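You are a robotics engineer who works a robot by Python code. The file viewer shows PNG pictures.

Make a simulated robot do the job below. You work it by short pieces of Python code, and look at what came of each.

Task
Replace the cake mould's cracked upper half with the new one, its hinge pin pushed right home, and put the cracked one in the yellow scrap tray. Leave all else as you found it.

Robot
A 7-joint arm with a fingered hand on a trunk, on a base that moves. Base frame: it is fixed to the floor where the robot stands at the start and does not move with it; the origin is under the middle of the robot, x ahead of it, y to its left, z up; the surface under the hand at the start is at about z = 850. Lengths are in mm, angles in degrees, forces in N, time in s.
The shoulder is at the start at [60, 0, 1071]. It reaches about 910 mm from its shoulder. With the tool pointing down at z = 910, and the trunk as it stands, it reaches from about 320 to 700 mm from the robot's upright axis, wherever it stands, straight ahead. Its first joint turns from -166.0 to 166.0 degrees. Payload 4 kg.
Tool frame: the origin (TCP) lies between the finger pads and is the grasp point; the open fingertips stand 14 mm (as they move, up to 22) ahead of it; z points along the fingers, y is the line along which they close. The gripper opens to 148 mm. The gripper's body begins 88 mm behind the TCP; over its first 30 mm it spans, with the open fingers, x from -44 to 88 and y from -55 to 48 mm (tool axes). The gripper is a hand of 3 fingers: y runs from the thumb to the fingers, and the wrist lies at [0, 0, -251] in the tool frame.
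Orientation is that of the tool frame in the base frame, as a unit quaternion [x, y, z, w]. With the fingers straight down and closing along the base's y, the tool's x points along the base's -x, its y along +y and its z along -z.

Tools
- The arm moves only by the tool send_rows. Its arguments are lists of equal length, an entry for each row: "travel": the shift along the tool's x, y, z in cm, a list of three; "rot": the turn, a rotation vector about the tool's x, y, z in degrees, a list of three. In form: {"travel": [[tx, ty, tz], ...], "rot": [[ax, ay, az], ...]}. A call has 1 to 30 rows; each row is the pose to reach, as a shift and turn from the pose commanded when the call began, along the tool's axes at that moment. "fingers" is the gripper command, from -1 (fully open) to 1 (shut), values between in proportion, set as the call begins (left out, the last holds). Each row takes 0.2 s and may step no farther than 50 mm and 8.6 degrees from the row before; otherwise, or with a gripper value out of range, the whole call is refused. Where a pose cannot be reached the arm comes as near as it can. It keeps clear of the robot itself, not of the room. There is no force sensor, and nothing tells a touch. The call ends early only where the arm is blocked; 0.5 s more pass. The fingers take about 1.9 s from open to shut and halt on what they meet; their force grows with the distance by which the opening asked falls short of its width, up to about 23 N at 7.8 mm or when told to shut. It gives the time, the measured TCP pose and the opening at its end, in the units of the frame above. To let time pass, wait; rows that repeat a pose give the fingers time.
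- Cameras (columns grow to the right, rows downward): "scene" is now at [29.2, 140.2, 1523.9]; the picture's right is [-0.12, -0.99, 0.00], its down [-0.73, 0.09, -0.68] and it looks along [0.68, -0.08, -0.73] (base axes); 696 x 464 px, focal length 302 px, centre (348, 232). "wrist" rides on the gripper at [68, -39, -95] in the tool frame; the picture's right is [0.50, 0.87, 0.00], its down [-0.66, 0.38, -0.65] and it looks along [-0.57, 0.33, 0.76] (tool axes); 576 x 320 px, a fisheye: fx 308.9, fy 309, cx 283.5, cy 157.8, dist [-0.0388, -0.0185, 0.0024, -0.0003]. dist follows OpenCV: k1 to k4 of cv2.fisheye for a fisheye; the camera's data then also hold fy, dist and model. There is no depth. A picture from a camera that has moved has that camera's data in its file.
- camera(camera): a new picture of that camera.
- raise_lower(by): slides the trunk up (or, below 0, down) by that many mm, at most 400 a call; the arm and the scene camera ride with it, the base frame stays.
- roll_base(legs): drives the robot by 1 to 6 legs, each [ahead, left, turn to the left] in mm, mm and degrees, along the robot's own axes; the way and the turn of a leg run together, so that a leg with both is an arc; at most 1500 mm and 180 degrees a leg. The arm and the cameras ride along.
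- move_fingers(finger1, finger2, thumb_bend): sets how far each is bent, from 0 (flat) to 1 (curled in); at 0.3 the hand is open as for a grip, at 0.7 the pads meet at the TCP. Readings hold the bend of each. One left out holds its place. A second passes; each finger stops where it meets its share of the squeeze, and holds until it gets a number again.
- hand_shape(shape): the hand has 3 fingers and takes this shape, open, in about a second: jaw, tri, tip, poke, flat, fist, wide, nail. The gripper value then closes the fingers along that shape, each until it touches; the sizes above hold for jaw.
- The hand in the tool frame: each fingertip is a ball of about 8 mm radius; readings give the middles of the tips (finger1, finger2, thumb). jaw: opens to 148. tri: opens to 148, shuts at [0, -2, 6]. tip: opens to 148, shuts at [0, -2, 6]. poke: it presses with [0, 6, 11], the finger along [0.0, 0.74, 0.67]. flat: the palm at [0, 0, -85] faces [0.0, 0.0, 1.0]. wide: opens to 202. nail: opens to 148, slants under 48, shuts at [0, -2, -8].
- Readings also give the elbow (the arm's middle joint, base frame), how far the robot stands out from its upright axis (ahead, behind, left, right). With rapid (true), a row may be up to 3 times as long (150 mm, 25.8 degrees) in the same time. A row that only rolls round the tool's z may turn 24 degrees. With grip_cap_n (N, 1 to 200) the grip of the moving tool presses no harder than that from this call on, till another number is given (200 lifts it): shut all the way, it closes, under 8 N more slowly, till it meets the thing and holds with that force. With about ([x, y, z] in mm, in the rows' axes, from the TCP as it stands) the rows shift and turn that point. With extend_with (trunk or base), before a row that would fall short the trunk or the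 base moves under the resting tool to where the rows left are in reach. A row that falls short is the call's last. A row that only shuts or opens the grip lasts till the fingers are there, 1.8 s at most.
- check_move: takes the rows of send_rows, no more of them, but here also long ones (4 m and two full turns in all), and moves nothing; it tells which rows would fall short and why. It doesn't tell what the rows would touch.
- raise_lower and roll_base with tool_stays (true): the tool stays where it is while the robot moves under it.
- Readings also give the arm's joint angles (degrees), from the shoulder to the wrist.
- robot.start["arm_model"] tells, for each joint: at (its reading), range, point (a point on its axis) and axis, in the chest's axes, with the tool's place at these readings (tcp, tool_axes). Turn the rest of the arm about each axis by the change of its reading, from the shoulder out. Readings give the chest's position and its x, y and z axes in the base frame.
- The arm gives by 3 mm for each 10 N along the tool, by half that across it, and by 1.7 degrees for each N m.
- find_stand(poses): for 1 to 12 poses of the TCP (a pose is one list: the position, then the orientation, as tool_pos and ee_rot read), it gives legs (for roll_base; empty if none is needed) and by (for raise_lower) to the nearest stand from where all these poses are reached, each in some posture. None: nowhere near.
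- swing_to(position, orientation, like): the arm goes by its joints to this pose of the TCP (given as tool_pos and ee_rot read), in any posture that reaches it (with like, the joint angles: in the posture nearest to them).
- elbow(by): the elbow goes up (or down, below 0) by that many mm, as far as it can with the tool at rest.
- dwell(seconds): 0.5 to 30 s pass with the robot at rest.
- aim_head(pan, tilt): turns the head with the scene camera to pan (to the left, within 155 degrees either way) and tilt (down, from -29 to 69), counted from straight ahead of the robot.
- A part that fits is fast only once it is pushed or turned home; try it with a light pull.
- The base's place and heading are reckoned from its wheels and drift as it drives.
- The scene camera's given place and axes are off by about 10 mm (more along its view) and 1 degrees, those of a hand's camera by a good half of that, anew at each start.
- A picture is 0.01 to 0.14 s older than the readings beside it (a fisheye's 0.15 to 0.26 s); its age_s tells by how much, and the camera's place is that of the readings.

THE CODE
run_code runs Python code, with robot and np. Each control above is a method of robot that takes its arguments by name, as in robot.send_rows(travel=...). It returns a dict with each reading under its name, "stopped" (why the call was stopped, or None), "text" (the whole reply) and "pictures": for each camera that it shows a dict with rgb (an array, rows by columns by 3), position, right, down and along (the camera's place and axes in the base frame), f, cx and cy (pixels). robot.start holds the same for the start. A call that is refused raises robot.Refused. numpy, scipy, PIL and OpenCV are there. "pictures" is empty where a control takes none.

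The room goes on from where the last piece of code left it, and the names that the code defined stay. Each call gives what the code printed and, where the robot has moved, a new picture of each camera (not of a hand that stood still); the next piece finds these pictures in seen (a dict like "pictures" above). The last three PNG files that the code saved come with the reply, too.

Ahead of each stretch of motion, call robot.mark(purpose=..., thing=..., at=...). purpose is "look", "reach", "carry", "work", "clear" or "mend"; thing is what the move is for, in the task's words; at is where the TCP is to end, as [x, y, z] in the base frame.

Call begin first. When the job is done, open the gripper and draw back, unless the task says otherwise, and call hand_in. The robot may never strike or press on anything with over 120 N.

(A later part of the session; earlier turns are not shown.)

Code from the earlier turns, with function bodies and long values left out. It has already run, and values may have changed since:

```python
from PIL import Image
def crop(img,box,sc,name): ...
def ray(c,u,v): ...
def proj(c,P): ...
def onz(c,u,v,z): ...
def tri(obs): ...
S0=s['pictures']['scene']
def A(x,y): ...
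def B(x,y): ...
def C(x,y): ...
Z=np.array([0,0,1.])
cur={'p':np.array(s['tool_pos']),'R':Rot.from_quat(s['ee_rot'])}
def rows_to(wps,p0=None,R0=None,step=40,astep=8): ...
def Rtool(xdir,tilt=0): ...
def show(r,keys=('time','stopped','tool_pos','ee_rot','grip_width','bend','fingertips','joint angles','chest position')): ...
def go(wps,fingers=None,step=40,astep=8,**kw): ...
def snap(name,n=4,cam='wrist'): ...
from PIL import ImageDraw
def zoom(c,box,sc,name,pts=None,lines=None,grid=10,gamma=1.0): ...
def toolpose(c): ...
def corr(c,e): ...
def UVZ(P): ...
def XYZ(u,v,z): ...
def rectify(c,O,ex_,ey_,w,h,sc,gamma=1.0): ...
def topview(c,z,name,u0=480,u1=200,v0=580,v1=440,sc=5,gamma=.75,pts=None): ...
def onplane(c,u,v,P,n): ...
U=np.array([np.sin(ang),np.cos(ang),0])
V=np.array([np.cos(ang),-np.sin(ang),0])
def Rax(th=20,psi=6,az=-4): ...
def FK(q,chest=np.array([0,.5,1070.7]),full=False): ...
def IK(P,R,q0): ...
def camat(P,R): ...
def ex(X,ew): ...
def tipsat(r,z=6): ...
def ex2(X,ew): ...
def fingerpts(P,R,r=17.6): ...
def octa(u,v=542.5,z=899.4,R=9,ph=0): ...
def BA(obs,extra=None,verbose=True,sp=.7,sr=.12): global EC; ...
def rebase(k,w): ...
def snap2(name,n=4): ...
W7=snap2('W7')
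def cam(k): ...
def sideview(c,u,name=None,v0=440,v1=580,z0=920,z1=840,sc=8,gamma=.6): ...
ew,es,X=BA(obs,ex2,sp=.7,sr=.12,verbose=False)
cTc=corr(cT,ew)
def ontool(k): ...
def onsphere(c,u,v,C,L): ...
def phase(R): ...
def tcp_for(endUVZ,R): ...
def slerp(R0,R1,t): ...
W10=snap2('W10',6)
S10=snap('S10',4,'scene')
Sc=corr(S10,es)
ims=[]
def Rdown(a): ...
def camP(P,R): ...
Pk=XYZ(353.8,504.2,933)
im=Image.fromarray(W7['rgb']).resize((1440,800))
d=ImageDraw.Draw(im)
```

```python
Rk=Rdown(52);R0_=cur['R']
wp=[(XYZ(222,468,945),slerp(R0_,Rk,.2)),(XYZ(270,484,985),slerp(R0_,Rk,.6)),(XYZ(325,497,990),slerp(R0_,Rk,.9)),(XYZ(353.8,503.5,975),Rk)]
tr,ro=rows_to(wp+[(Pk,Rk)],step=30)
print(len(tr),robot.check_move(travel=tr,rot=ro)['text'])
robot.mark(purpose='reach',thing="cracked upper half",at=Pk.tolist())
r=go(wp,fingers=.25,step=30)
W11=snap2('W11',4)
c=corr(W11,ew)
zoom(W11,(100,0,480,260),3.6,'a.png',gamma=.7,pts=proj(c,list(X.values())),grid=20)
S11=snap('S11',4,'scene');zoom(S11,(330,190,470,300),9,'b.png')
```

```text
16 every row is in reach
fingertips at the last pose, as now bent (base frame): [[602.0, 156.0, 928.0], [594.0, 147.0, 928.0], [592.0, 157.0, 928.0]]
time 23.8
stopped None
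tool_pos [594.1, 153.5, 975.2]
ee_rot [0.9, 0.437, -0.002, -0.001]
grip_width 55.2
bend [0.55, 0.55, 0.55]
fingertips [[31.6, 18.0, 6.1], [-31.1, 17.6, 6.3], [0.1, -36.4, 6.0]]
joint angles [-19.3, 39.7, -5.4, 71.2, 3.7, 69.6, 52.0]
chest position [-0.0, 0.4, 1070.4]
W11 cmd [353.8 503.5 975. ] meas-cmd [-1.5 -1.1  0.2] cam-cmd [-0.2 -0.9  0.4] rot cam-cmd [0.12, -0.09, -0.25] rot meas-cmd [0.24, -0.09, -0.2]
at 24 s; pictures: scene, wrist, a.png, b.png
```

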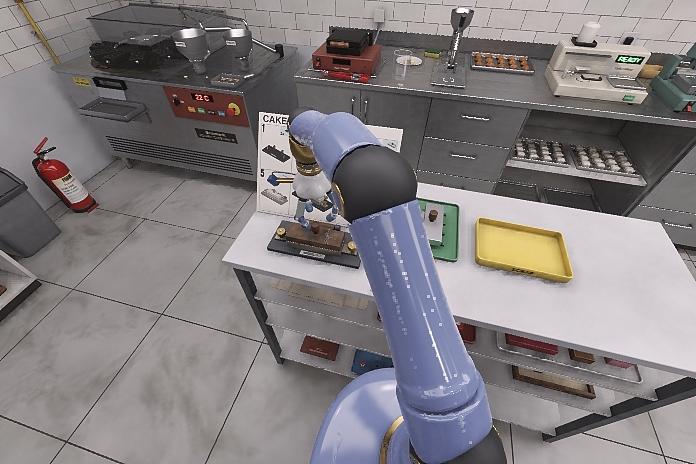

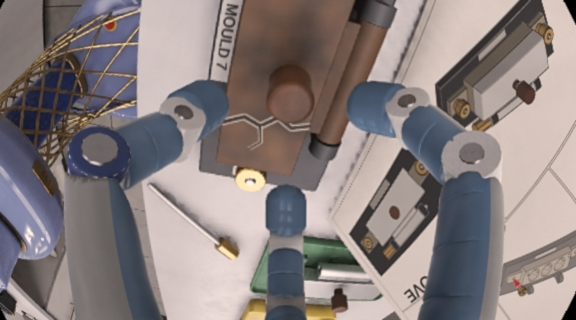

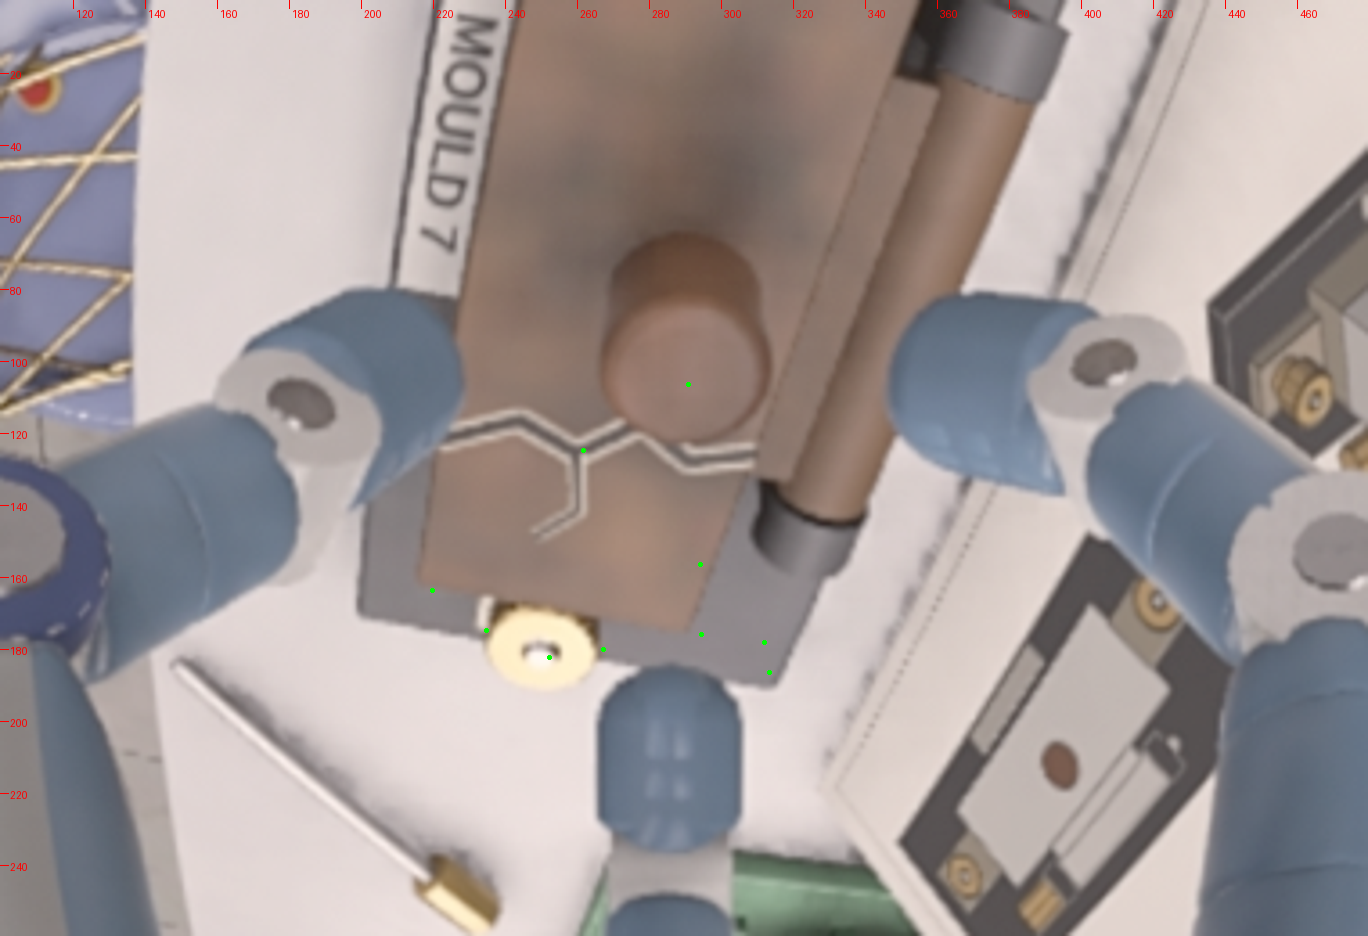

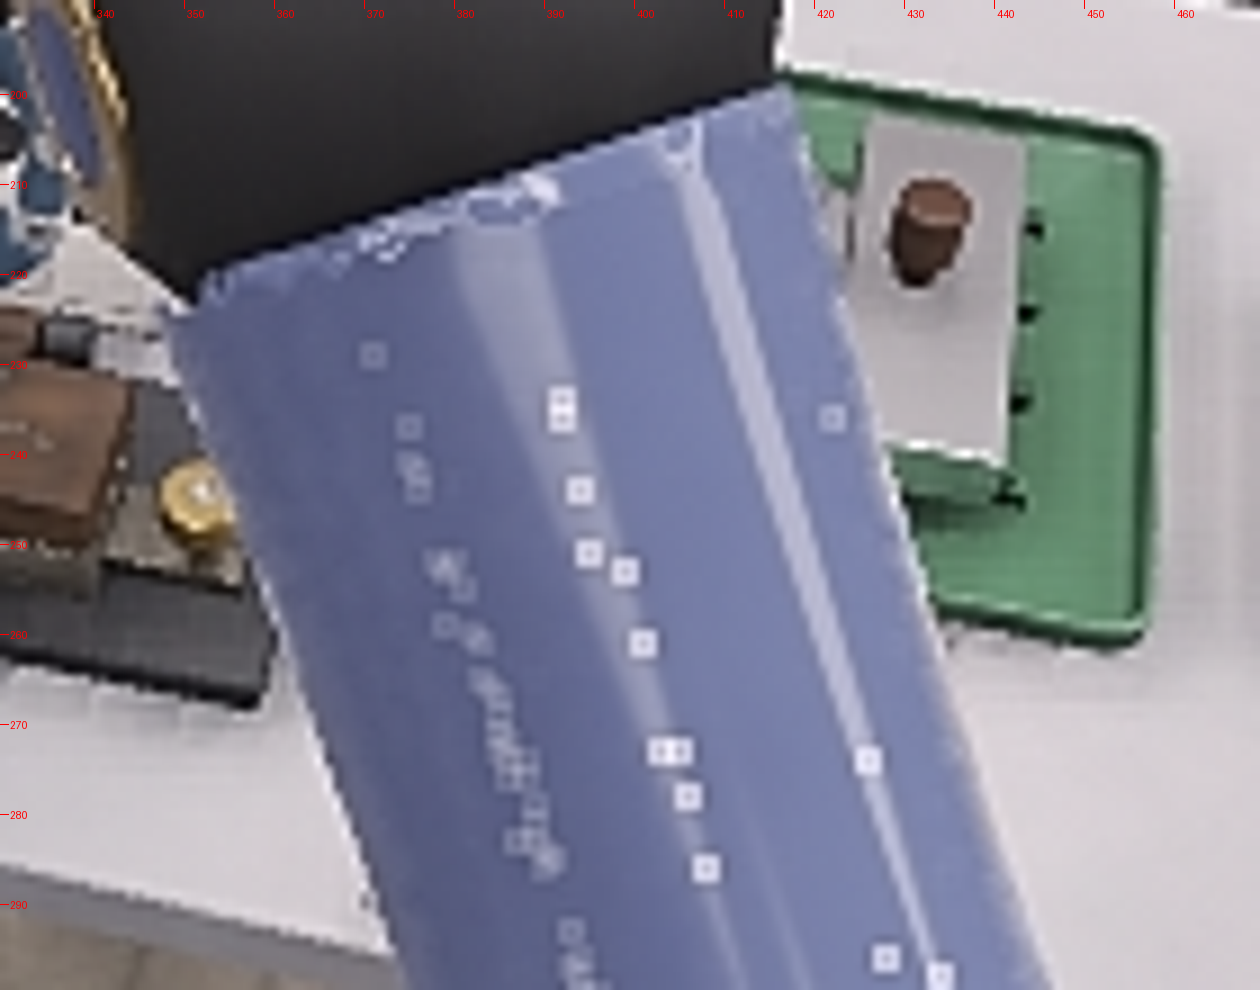

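```python
kn=onz(c,290.1,102.5,941.5);print(UVZ(kn),UVZ(W11['P']),UVZ(onz(c,249.7,182.6,895)))
for n,p in[('FR',(216,159.5)),('BR',(290.3,174.7)),('crack',(259.5,125.7))]:print(n,UVZ(onz(c,*p,908.5)))
topview(c,908.5,'b.png',u0=440,u1=240,sc=6)
off=cur['p']-W11['P']
Pk=np.r_[kn[:2]+off[:2]*.5,932.5]
robot.mark(purpose='reach',thing="cracked upper half",at=Pk.tolist())
r=go([(Pk+8*Z,Rk,18),(Pk,Rk)],fingers=.45)
r=go([(Pk,Rk)],fingers=1)
W12=snap2('W12',4)
c=corr(W12,ew)
zoom(W12,(100,0,480,260),3.6,'a.png',gamma=.7,pts=proj(c,list(X.values())),grid=20)
```

```text
[355.8 503.7 941.5] [353.2 502.8 975.2] [250.2 497.  895. ]
FR [281.1 469.1 908.5]
BR [278.8 523.3 908.5]
crack [316.1 494.  908.5]
time 24.9
stopped None
tool_pos [598.2, 158.2, 933.4]
ee_rot [0.899, 0.437, -0.001, -0.001]
grip_width 39.2
bend [0.61, 0.61, 0.6]
fingertips [[21.8, 12.5, 4.5], [-21.4, 12.7, 4.9], [0.2, -26.3, 5.2]]
joint angles [-19.5, 42.6, -5.2, 73.7, 4.0, 64.1, 52.0]
chest position [0.3, 0.6, 1070.4]
time 26.2
stopped None
tool_pos [598.1, 157.9, 933.3]
ee_rot [0.899, 0.437, -0.001, -0.001]
grip_width 20.0
bend [0.65, 0.65, 0.65]
fingertips [[14.7, 7.4, 4.7], [-16.9, 9.3, 6.0], [0.0, -16.7, 6.5]]
joint angles [-19.5, 42.6, -5.2, 73.7, 4.0, 64.1, 52.0]
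chest position [0.3, 0.6, 1070.4]
W12 cmd [356.1 504.  932.5] meas-cmd [1.7 0.6 0.8] cam-cmd [ 1.8 -0.8 -0.5] rot cam-cmd [0.15, -0.06, -0.19] rot meas-cmd [0.16, -0.0, -0.15]
at 26 s; pictures: scene, wrist, b.png, a.png
```

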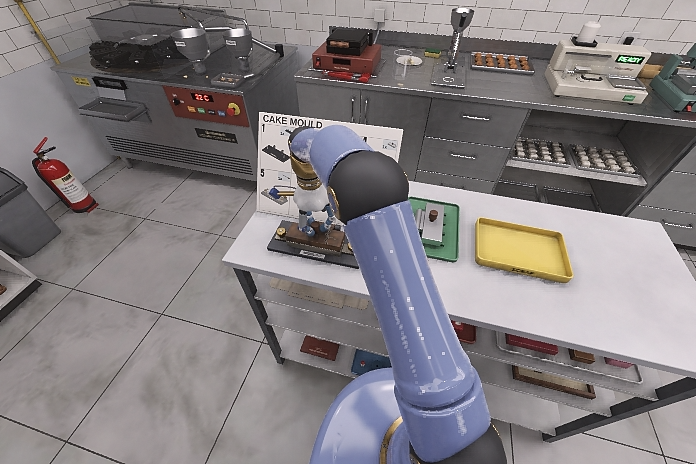

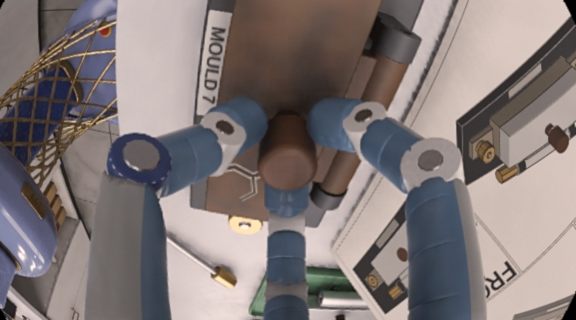

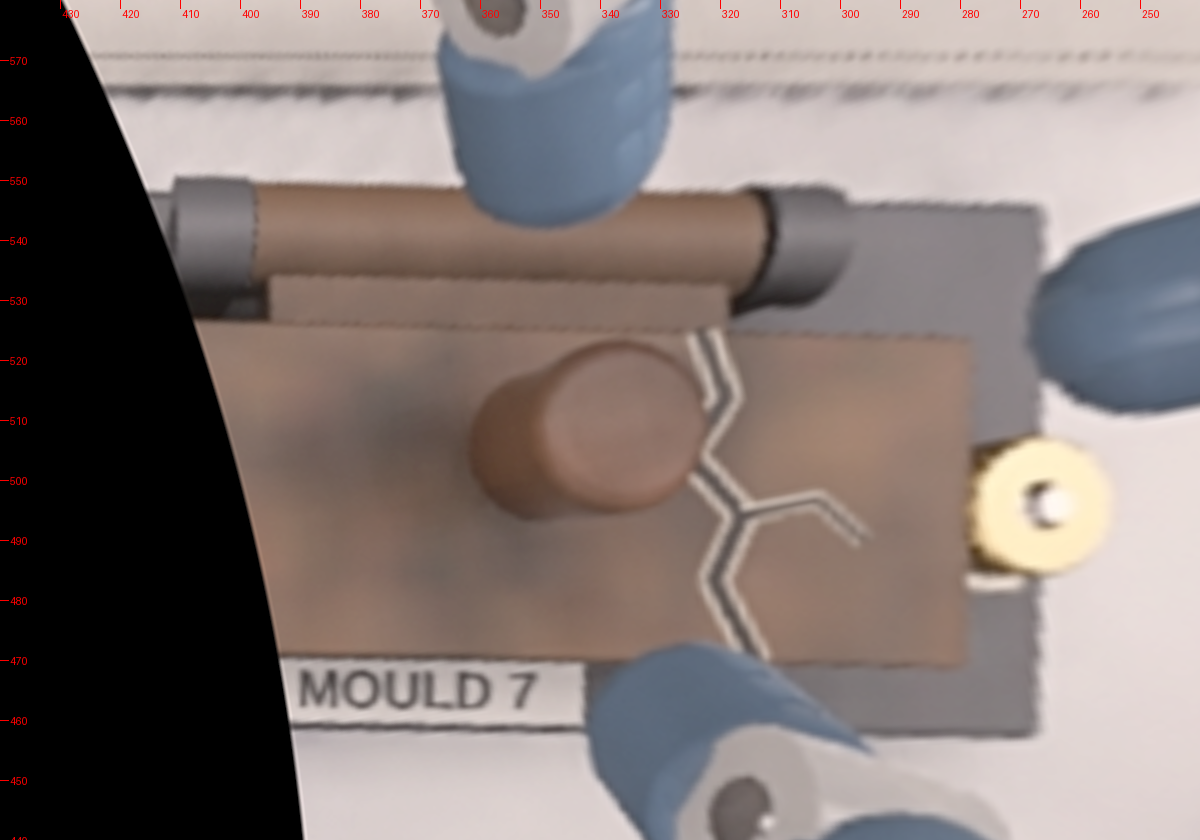

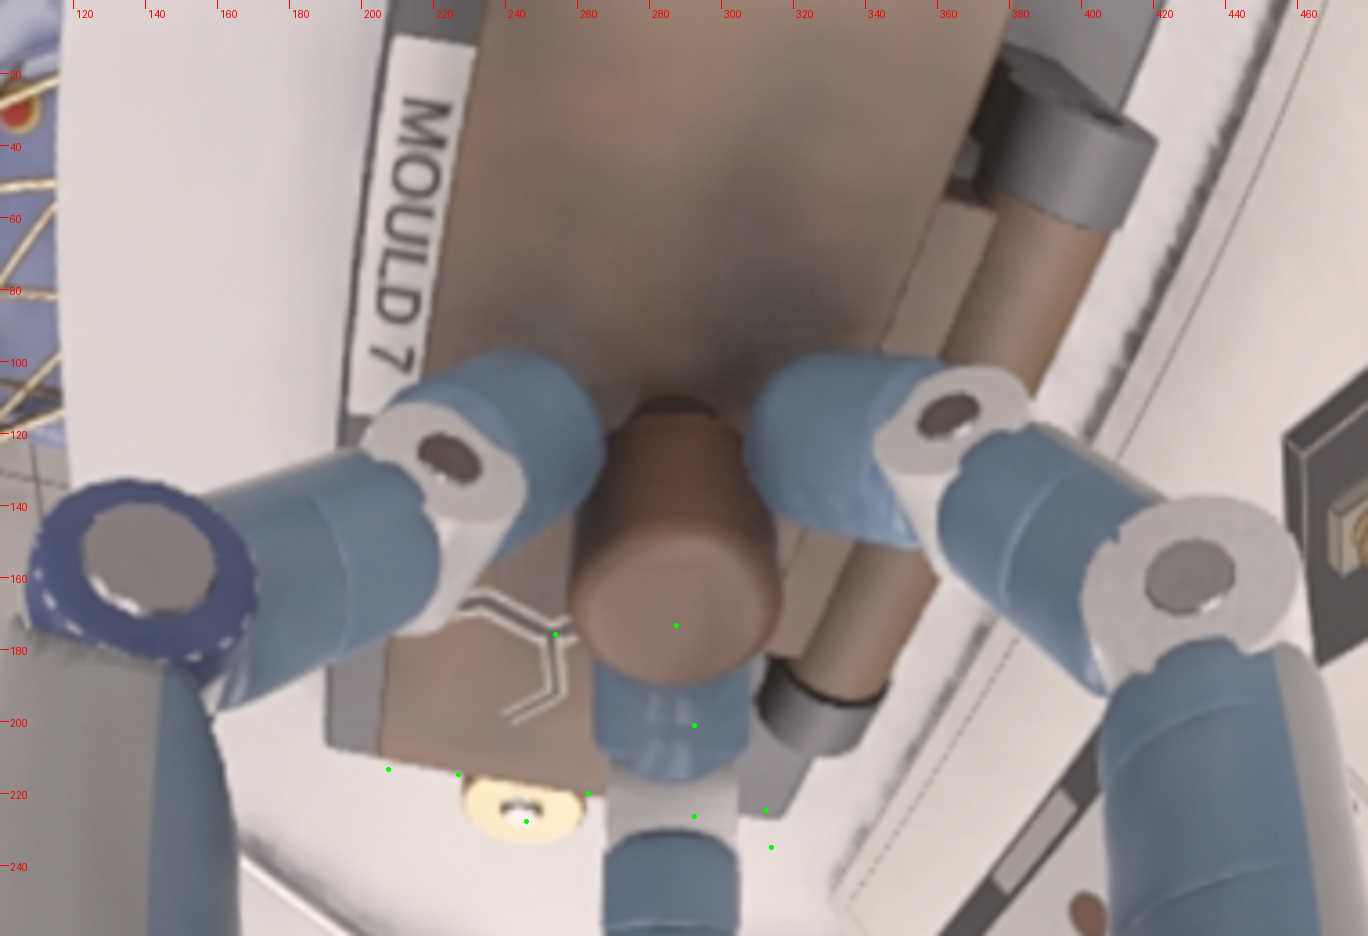

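```python
Pscrap=XYZ(-200,622,905)
robot.mark(purpose='carry',thing="cracked upper half",at=Pscrap.tolist())
r=go([(Pk+12*Z-.4*U,Rk,4),(Pk+30*Z-.6*U,Rk,9),(Pk+62*Z-12*U-5*V,Rk,17)])
W13=snap2('W13',4)
c=corr(W13,ew)
zoom(W13,(100,0,480,260),3.6,'a.png',gamma=.7,grid=20)
S13=snap('S13',4,'scene');zoom(S13,(250,180,390,280),9,'b.png')
Sy=corr(S11,es);zoom(S11,(465,205,585,295),10,'c.png')
```

```text
time 28.6
stopped None
tool_pos [587.7, 145.9, 996.2]
ee_rot [0.899, 0.437, -0.001, -0.001]
grip_width 19.4
bend [0.66, 0.65, 0.65]
fingertips [[13.8, 7.5, 4.9], [-15.6, 8.5, 5.4], [0.0, -15.8, 4.5]]
joint angles [-18.9, 36.8, -5.6, 72.4, 3.6, 71.1, 51.3]
chest position [0.5, 0.6, 1070.4]
W13 cmd [344.1 499.  994.5] meas-cmd [-1.1  0.1  1.7] cam-cmd [-0.9 -0.   2.8] rot cam-cmd [0.16, 0.01, -0.19] rot meas-cmd [0.16, -0.0, -0.15]
at 29 s; pictures: scene, wrist, a.png, b.png, c.png
```

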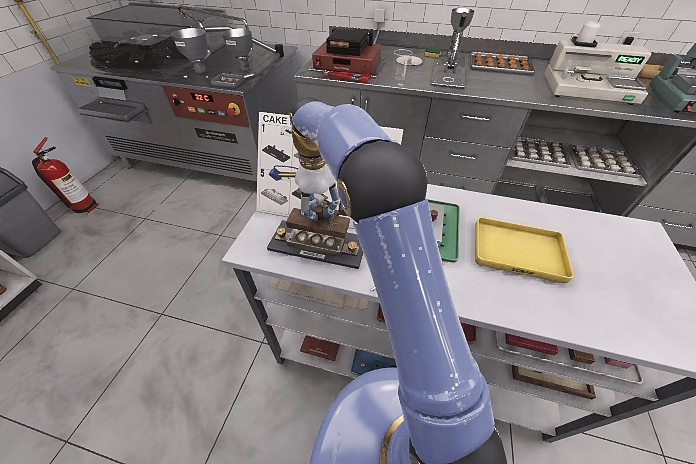

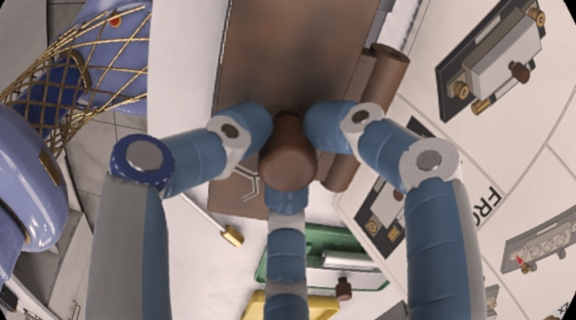

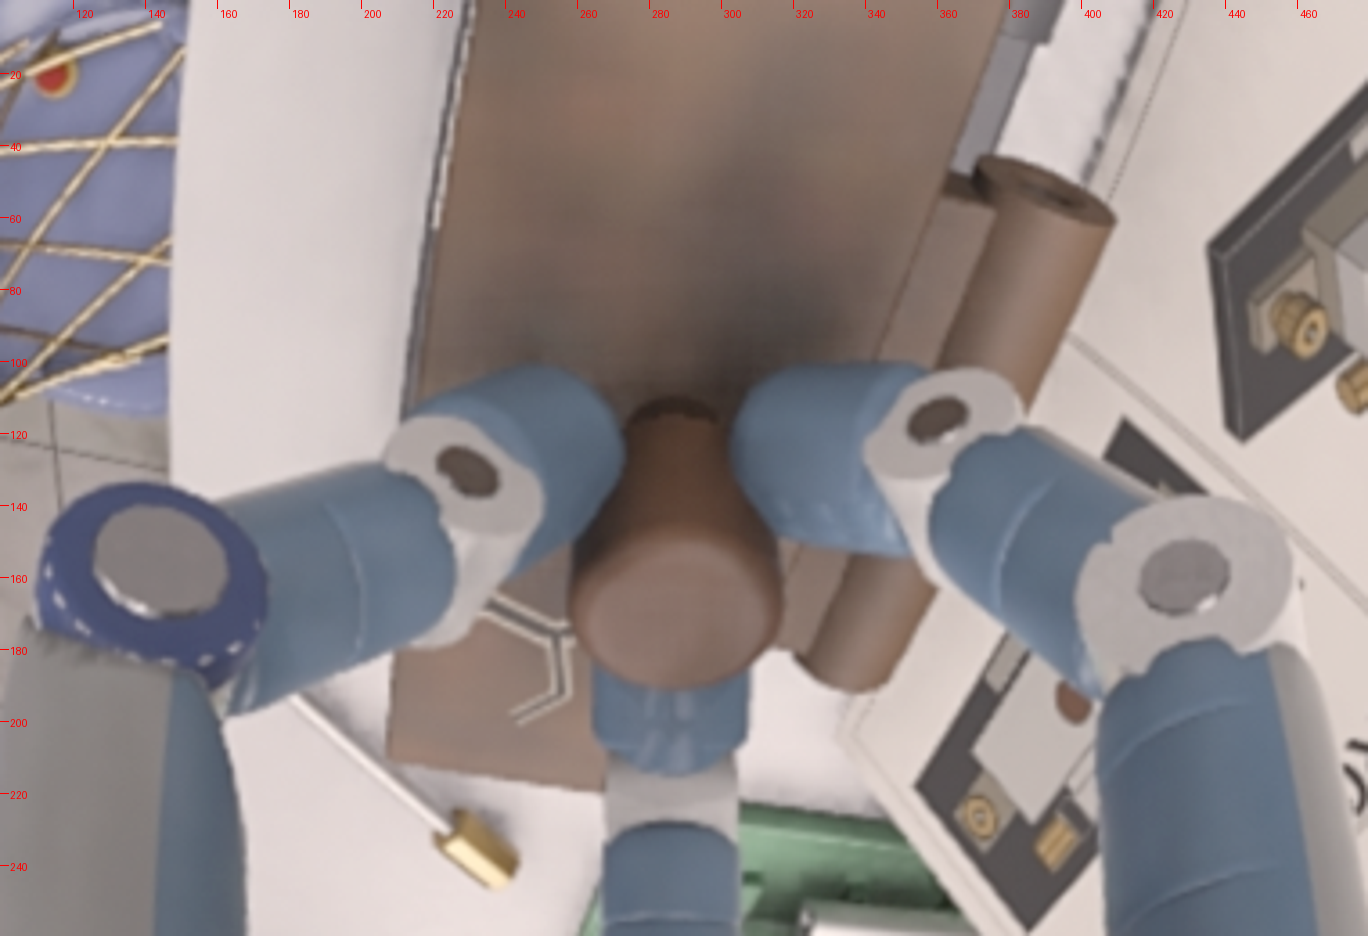

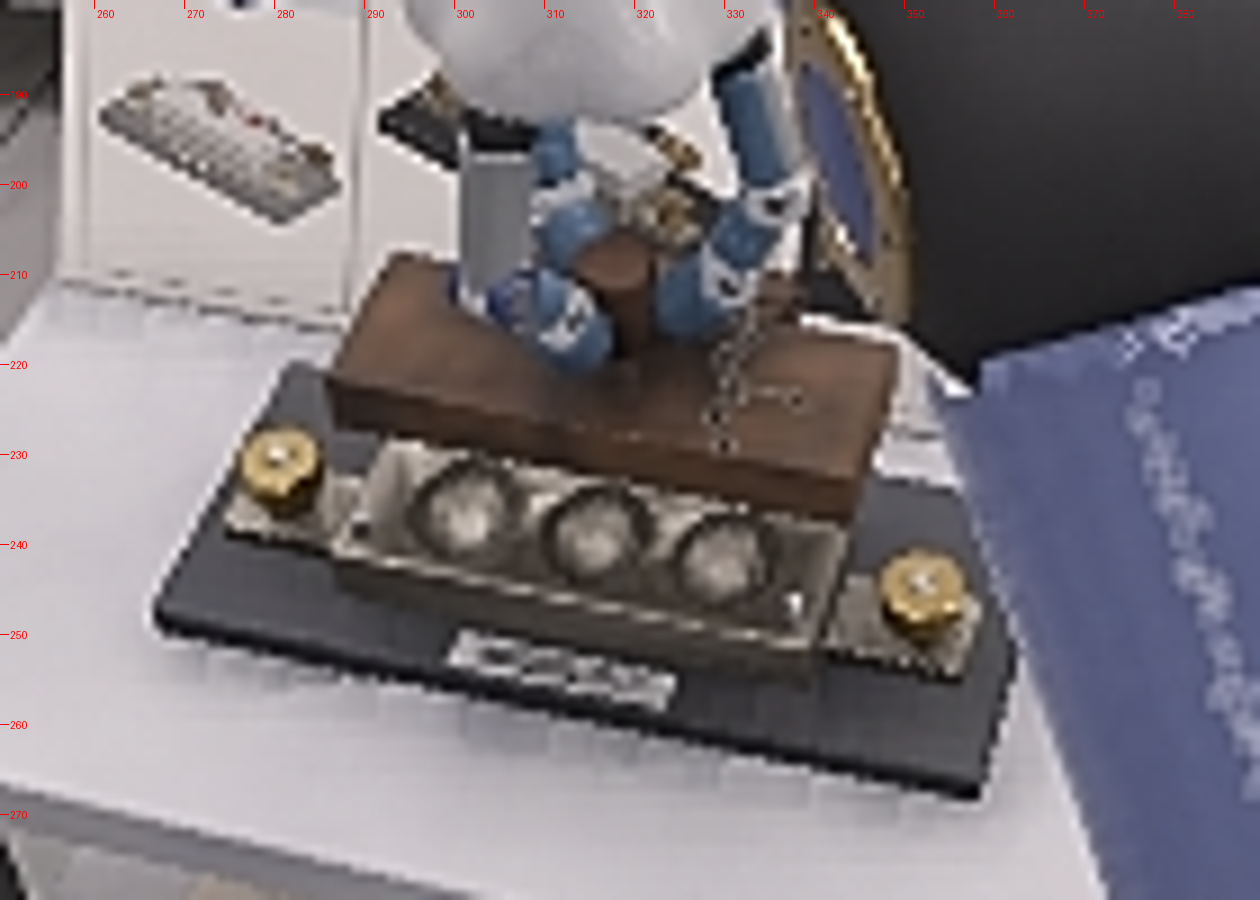

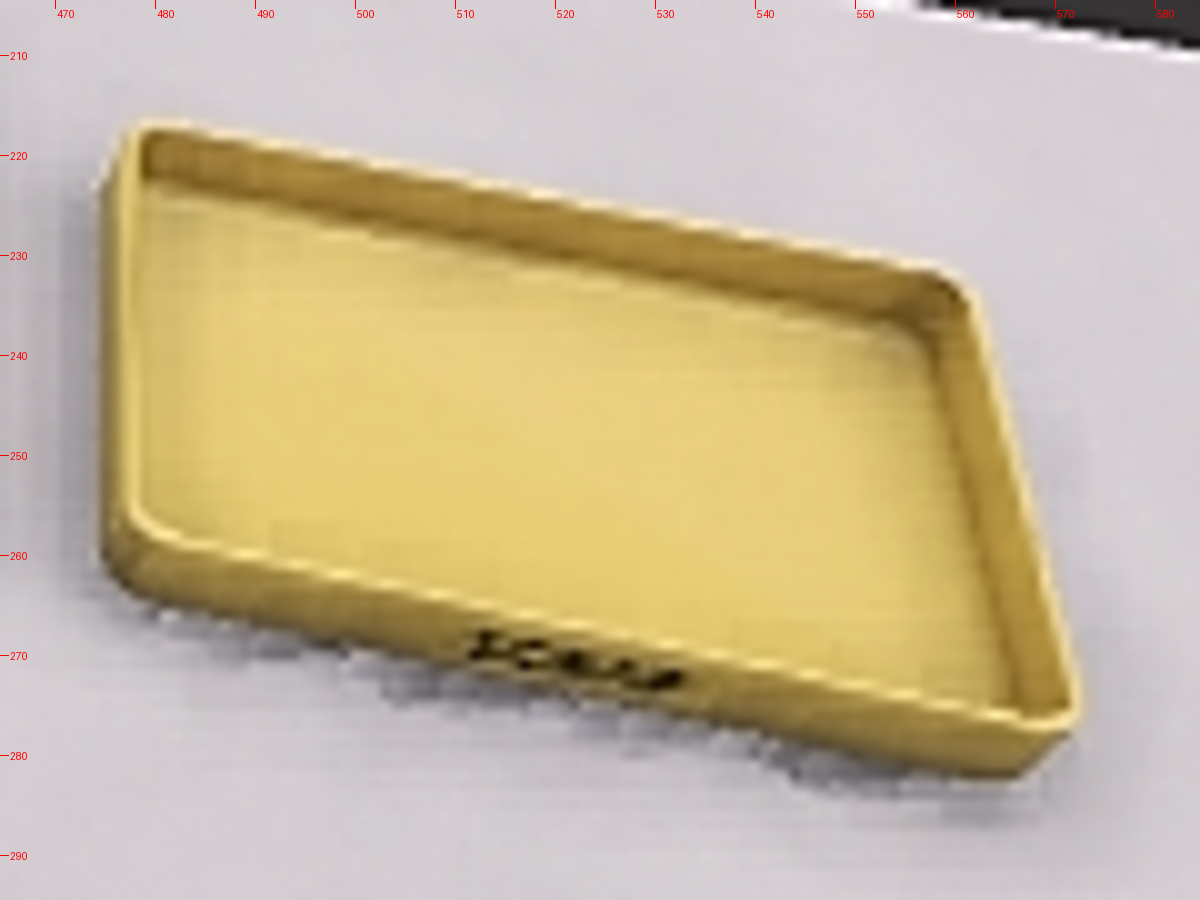

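```python
Yc=np.array([UVZ(onz(Sy,*p,876)) for p in[(477.5,217),(561.5,232.5),(573,277.5),(477,258.5)]]);print(Yc,Yc.mean(0))
yc=Yc.mean(0);Pscrap=XYZ(yc[0],yc[1]-8,902)
wp=[(XYZ(250,490,1000),Rk),(XYZ(100,500,1000),Rk),(XYZ(-60,555,990),Rk),(XYZ(yc[0]+35,yc[1]-15,960),Rk),(Pscrap+30*Z,Rk,25)]
tr,ro=rows_to(wp+[(Pscrap,Rk)],step=38)
print(len(tr),robot.check_move(travel=tr,rot=ro)['text'])
robot.mark(purpose='carry',thing="cracked upper half",at=Pscrap.tolist())
r=go(wp,step=38)
W14=snap2('W14',4)
crop(W14['rgb'],(0,0,576,320),2.4,'a.png')
S14=snap('S14',2,'scene');zoom(S14,(385,180,585,300),6,'b.png')
```

```text
[[ -89.7  707.1  876. ]
 [-322.6  697.9  876. ]
 [-314.7  536.9  876. ]
 [ -80.4  542.8  876. ]] [-201.9  621.2  876. ]
19 every row is in reach
fingertips at the last pose, as now bent (base frame): [[518.0, -398.0, 898.0], [501.0, -422.0, 897.0], [490.0, -395.0, 898.0]]
time 32.6
stopped None
tool_pos [502.1, -404.3, 930.0]
ee_rot [0.899, 0.437, -0.001, -0.002]
grip_width 19.0
bend [0.66, 0.65, 0.65]
fingertips [[13.8, 7.5, 4.9], [-15.9, 9.5, 5.8], [0.0, -14.6, 4.7]]
joint angles [35.7, 51.1, -13.7, 59.5, 11.2, 70.8, -10.1]
chest position [0.5, 0.4, 1070.4]
W14 cmd [-201.9  613.2  932. ] meas-cmd [-0.5 -1.1 -2. ] cam-cmd [ 0.3 -1.4 -2.3] rot cam-cmd [0.18, 0.01, -0.2] rot meas-cmd [0.25, 0.07, -0.15]
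at 33 s; pictures: scene, wrist, a.png, b.png
```

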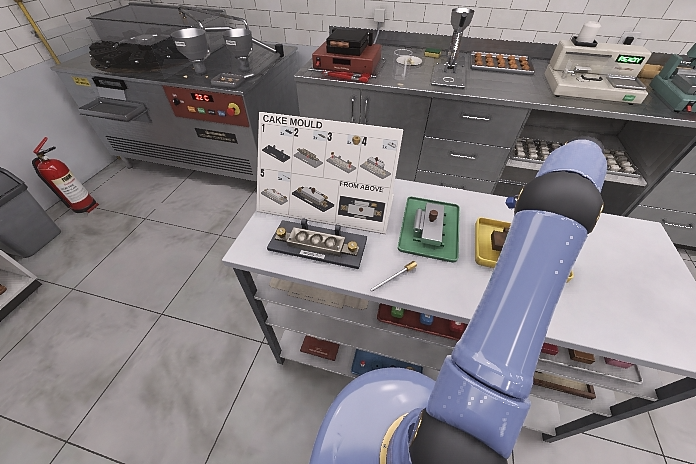

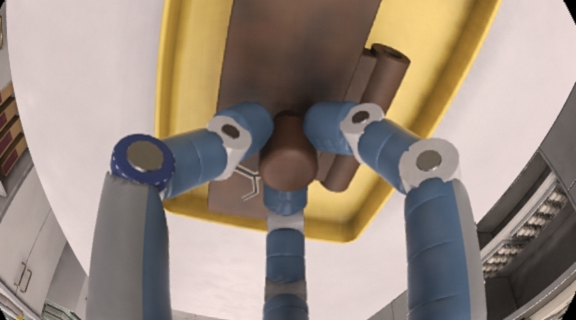

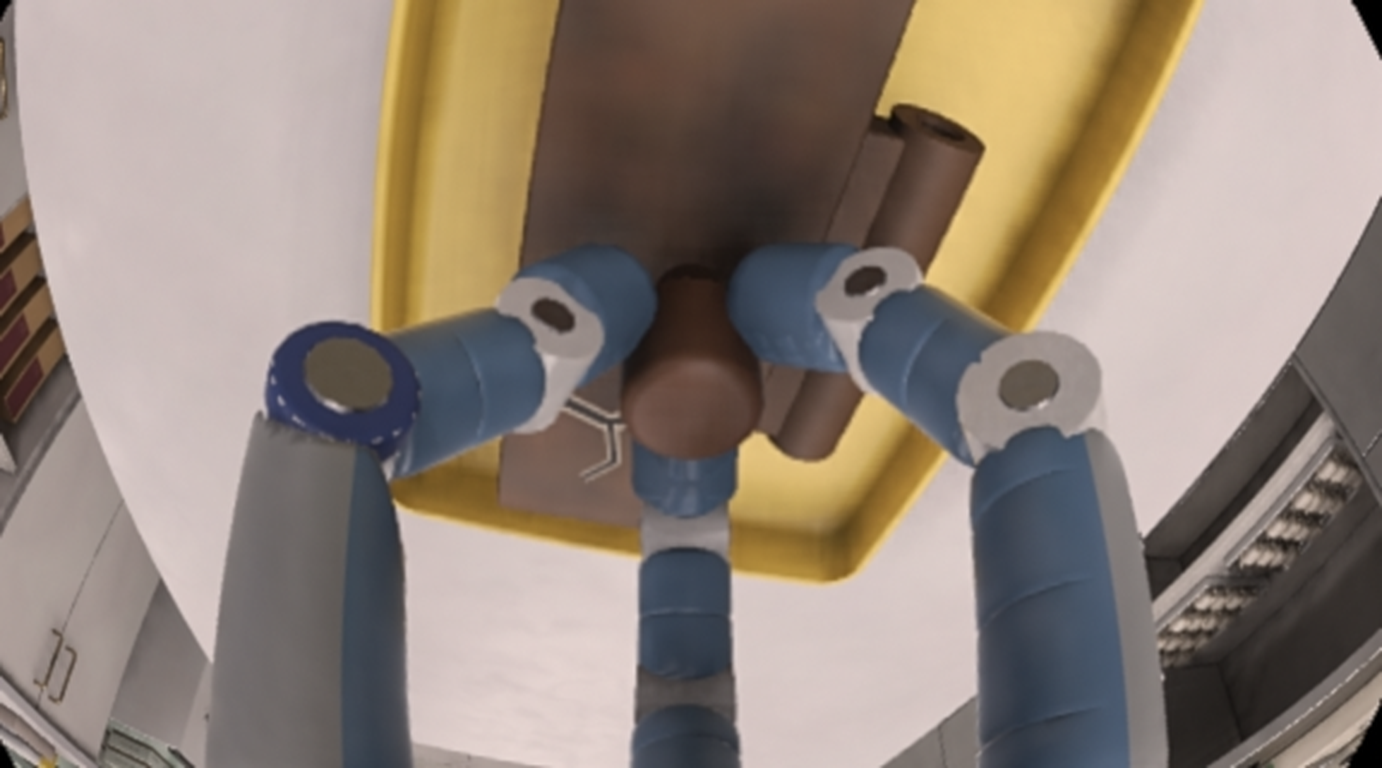

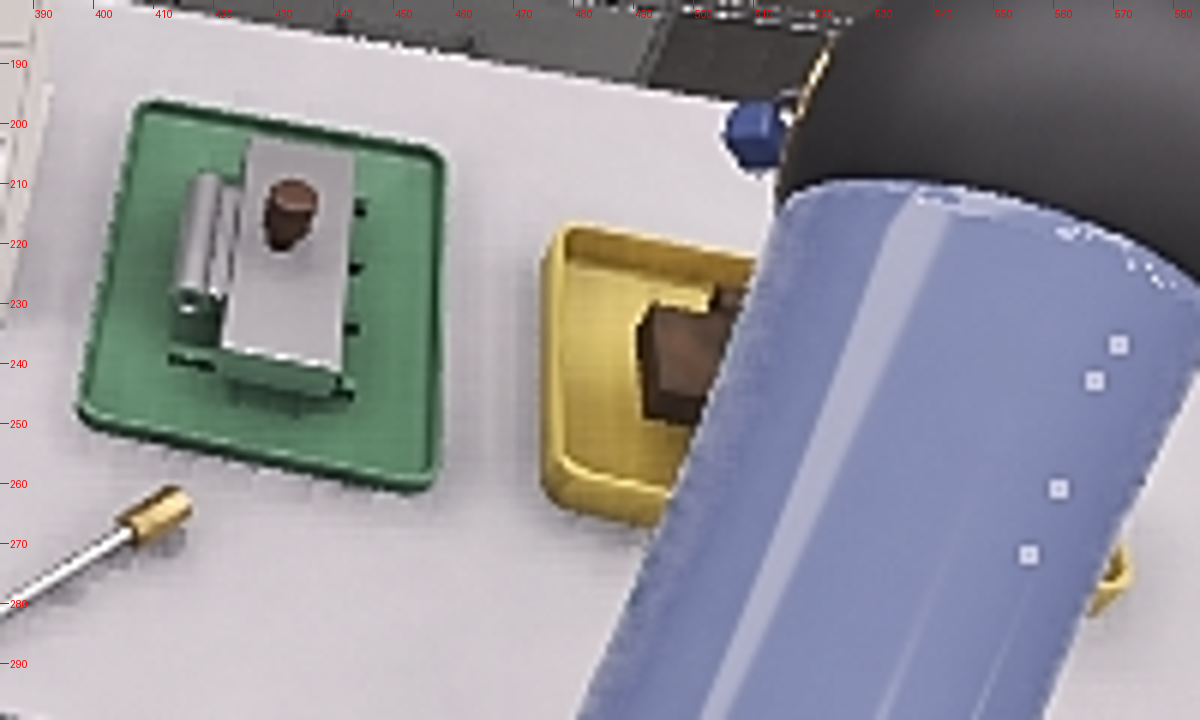

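```python
r=go([(Pscrap+8*Z,Rk,11),(Pscrap+2*Z,Rk,6),(Pscrap-1*Z,Rk,3)])
W15=snap2('W15',4)
d=np.clip(128+3*(W15['rgb'].astype(float)-W14['rgb']),0,255).astype(np.uint8)
crop(d,(100,0,480,260),3,'a.png')
zoom(S14,(260,210,375,275),11,'b.png',gamma=.7)
S14c=corr(S14,es);W0c=cam('W0')
for n,a,b in[('knob',B(293,194),C(234,487)),('cornerFR',B(342,368),C(303,290)),('cornerFL',B(222,348),C(427,377))]:
    P,e=tri([(corr(S0,es),*a),(W0c,*b)]);print(n,UVZ(P),e)
print('knob',UVZ(tri([(corr(S0,es),*B(293,194)),(W0c,*C(234,487)),(corr(W13,ew),344.5,296)])[0]))
print([UVZ(onz(corr(S0,es),*B(*p),880)).round(1).tolist() for p in[(342,368),(222,348),(250,138),(355,155)]])
```

```text
time 33.9
stopped None
tool_pos [503.3, -405.6, 901.6]
ee_rot [0.899, 0.437, -0.002, -0.001]
grip_width 19.0
bend [0.66, 0.65, 0.65]
fingertips [[13.8, 7.5, 4.9], [-15.9, 9.5, 5.8], [0.0, -14.6, 4.7]]
joint angles [35.8, 53.2, -13.4, 60.6, 11.5, 67.6, -10.2]
chest position [0.6, 0.2, 1070.4]
W15 cmd [-201.9  613.2  901. ] meas-cmd [-1.3  0.5  0.6] cam-cmd [-0.5 -0.5 -0.3] rot cam-cmd [0.13, -0.01, -0.14] rot meas-cmd [0.24, -0.09, -0.15]
knob [ 47.1 658.4 912.2] [array([ 0., -0.]), array([ 0. , -0.1])]
cornerFR [ 14.8 579.4 881.4] [array([ 0., -0.]), array([ 0. , -0.1])]
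cornerFL [ 69.6 580.5 880.7] [array([ 0.1, -0.3]), array([ 0.4, -0.4])]
knob [ 45.9 653.8 916.8]
[[14.5, 580.6, 880.0], [69.7, 580.1, 880.0], [65.9, 732.2, 880.0], [12.0, 731.7, 880.0]]
at 34 s; pictures: scene, wrist, a.png, b.png
```

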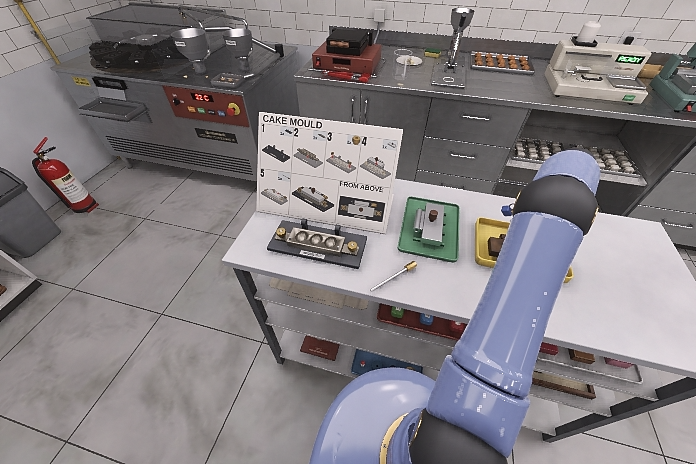

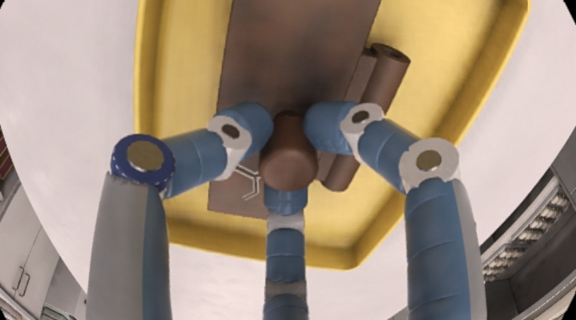

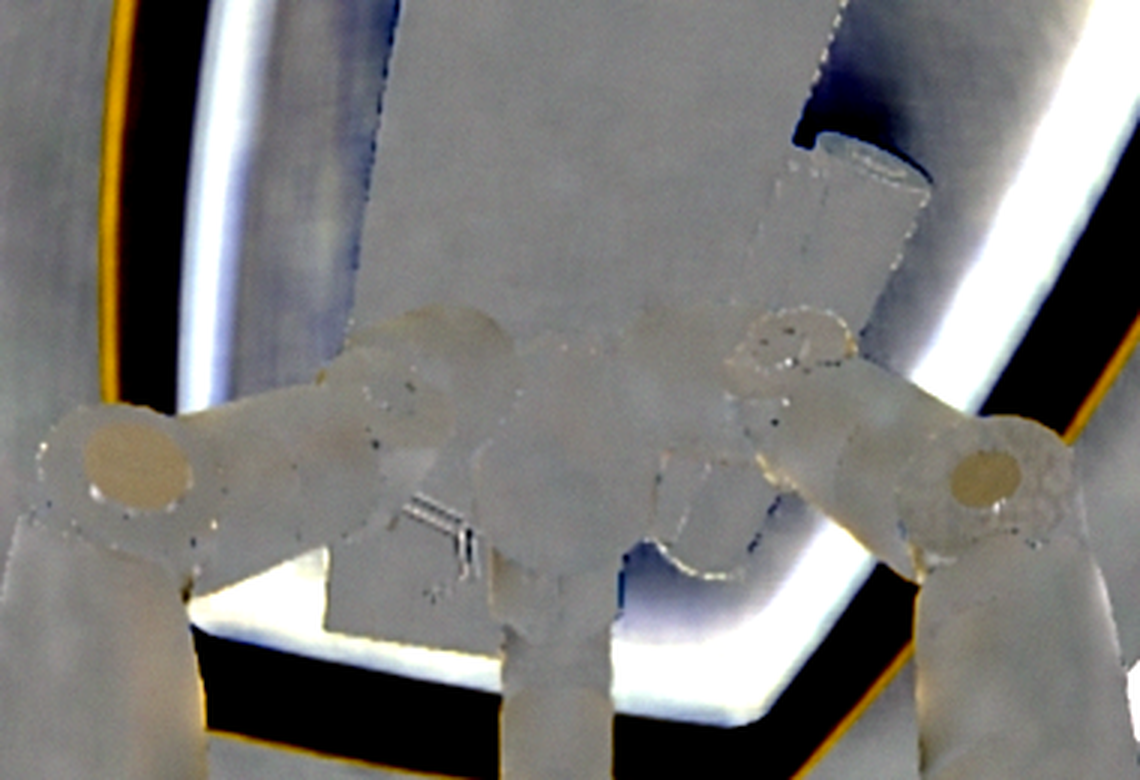

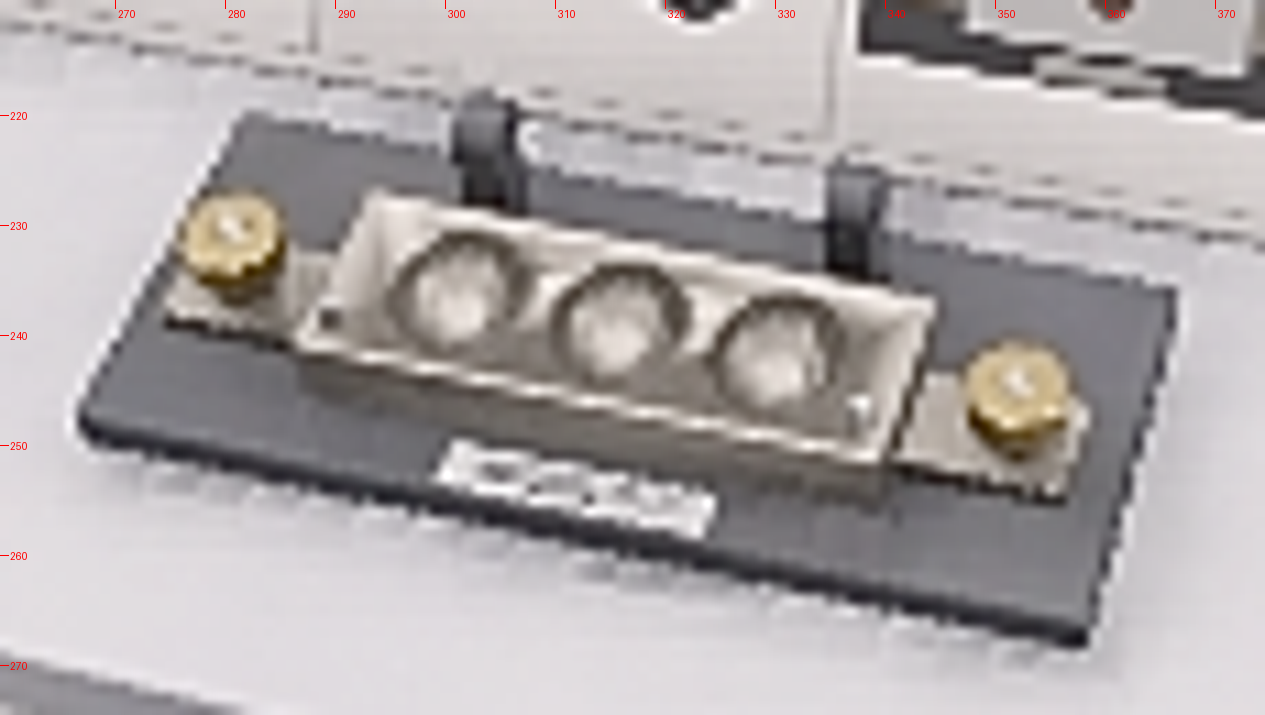

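```python
r=go([(Pscrap-3*Z,Rk)])
W16=snap2('W16',3)
robot.mark(purpose='clear',thing="cracked upper half",at=(Pscrap+50*Z).tolist())
r=go([(Pscrap-3*Z,Rk),(Pscrap-3*Z,Rk),(Pscrap-3*Z,Rk)],fingers=.25)
W17=snap2('W17',3)
d1=np.clip(128+3*(W16['rgb'].astype(float)-W15['rgb']),0,255).astype(np.uint8)
d2=np.clip(128+3*(W17['rgb'].astype(float)-W16['rgb']),0,255).astype(np.uint8)
crop(np.hstack([d1[:260,150:450],d2[:260,150:450]]),(0,0,600,260),2.4,'a.png')
Rn=Rdown(142+1)
kn=XYZ(46,656,913)
Ph=np.r_[kn[:2],950]
wp=[(Pscrap+45*Z,Rk,24),(XYZ(-150,620,975),slerp(Rk,Rn,.25)),(XYZ(-20,645,975),slerp(Rk,Rn,.85)),(XYZ(35,654,955),Rn),(Ph,Rn,7)]
tr,ro=rows_to(wp+[(Ph-46*Z,Rn)],step=30)
print(len(tr),robot.check_move(travel=tr,rot=ro)['text'])
```

```text
time 34.3
stopped None
tool_pos [504.8, -404.3, 899.2]
ee_rot [0.899, 0.437, -0.002, -0.001]
grip_width 19.0
bend [0.66, 0.65, 0.65]
fingertips [[13.8, 7.5, 4.9], [-14.9, 8.8, 6.9], [0.0, -16.1, 4.9]]
joint angles [35.6, 53.2, -13.4, 60.9, 11.5, 67.2, -10.1]
chest position [0.6, 0.3, 1070.4]
W16 cmd [-201.9  613.2  899. ] meas-cmd [0.5 1.4 0.2] cam-cmd [0.6 1.3 0.1] rot cam-cmd [0.13, -0.1, -0.15] rot meas-cmd [0.24, -0.09, -0.15]
time 36.1
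stopped None
tool_pos [504.8, -404.4, 899.0]
ee_rot [0.899, 0.437, -0.002, -0.001]
grip_width 54.6
bend [0.55, 0.55, 0.55]
fingertips [[31.0, 16.3, 5.6], [-30.8, 18.4, 6.0], [-0.1, -34.6, 6.3]]
joint angles [35.7, 53.3, -13.3, 60.8, 11.5, 67.2, -10.2]
chest position [0.3, 0.4, 1070.4]
W17 cmd [-201.9  613.2  899. ] meas-cmd [0.4 1.4 0. ] cam-cmd [ 0.5  1.4 -0.1] rot cam-cmd [0.09, -0.07, -0.15] rot meas-cmd [0.24, -0.09, -0.15]
18 every row is in reach
fingertips at the last pose, as now bent (base frame): [[615.0, -155.0, 899.0], [665.0, -192.0, 899.0], [609.0, -215.0, 899.0]]
at 36 s; pictures: scene, wrist, a.png
```

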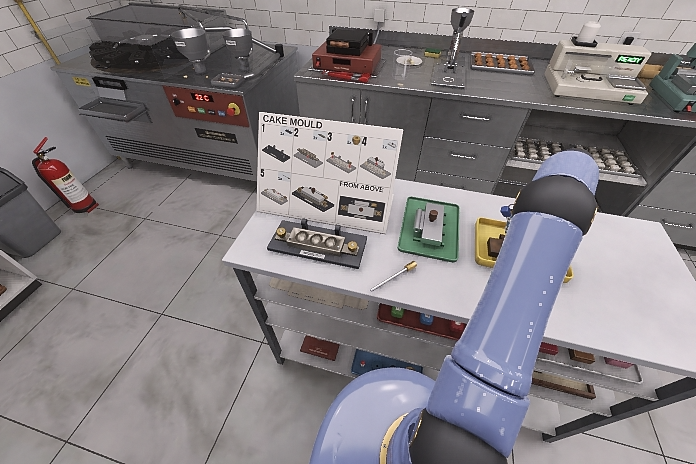

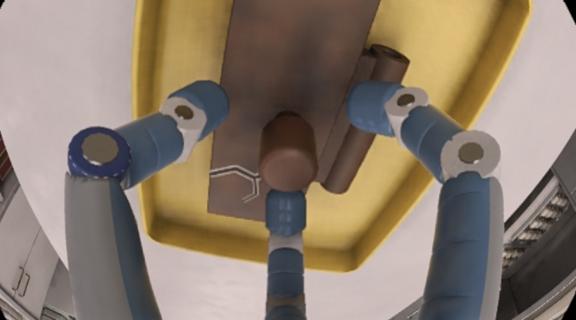

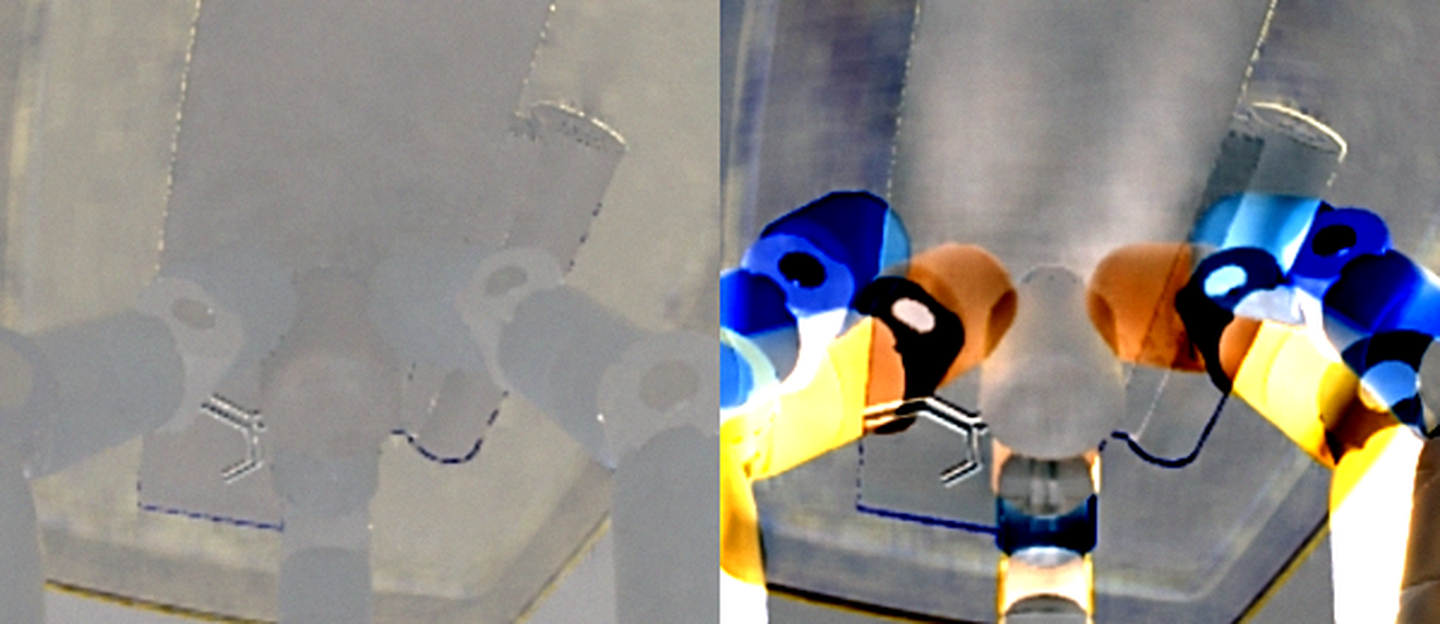

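```python
r=go(wp[:1])
robot.mark(purpose='reach',thing="new upper half",at=(Ph-46*Z).tolist())
r=go(wp[1:],step=30)
W18=snap2('W18',4)
c=corr(W18,ew)
zoom(W18,(100,0,480,260),3.6,'a.png',gamma=.9,grid=20)
topview(c,880,'b.png',u0=130,u1=-30,v0=760,v1=560,sc=5,gamma=1)
```

```text
time 37.0
stopped None
tool_pos [501.7, -405.1, 948.8]
ee_rot [0.899, 0.437, -0.001, 0.0]
grip_width 54.6
bend [0.55, 0.55, 0.55]
fingertips [[31.0, 16.3, 5.6], [-30.8, 18.4, 6.0], [-0.1, -34.6, 6.3]]
joint angles [35.9, 50.3, -13.7, 57.6, 10.9, 73.2, -9.8]
chest position [0.5, 0.4, 1070.4]
time 40.2
stopped None
tool_pos [629.9, -188.1, 950.8]
ee_rot [0.317, 0.949, 0.001, -0.002]
grip_width 54.6
bend [0.55, 0.55, 0.55]
fingertips [[31.0, 16.3, 5.6], [-30.8, 18.4, 6.0], [-0.1, -34.6, 6.3]]
joint angles [21.1, 49.8, 5.8, 57.1, -4.5, 73.5, -69.1]
chest position [0.3, 0.5, 1070.4]
W18 cmd [ 46. 656. 950.] meas-cmd [-1.  -0.2  0.8] cam-cmd [ 0.3 -0.7  1.3] rot cam-cmd [0.31, 0.26, 0.06] rot meas-cmd [0.23, 0.11, 0.06]
at 40 s; pictures: scene, wrist, a.png, b.png
```

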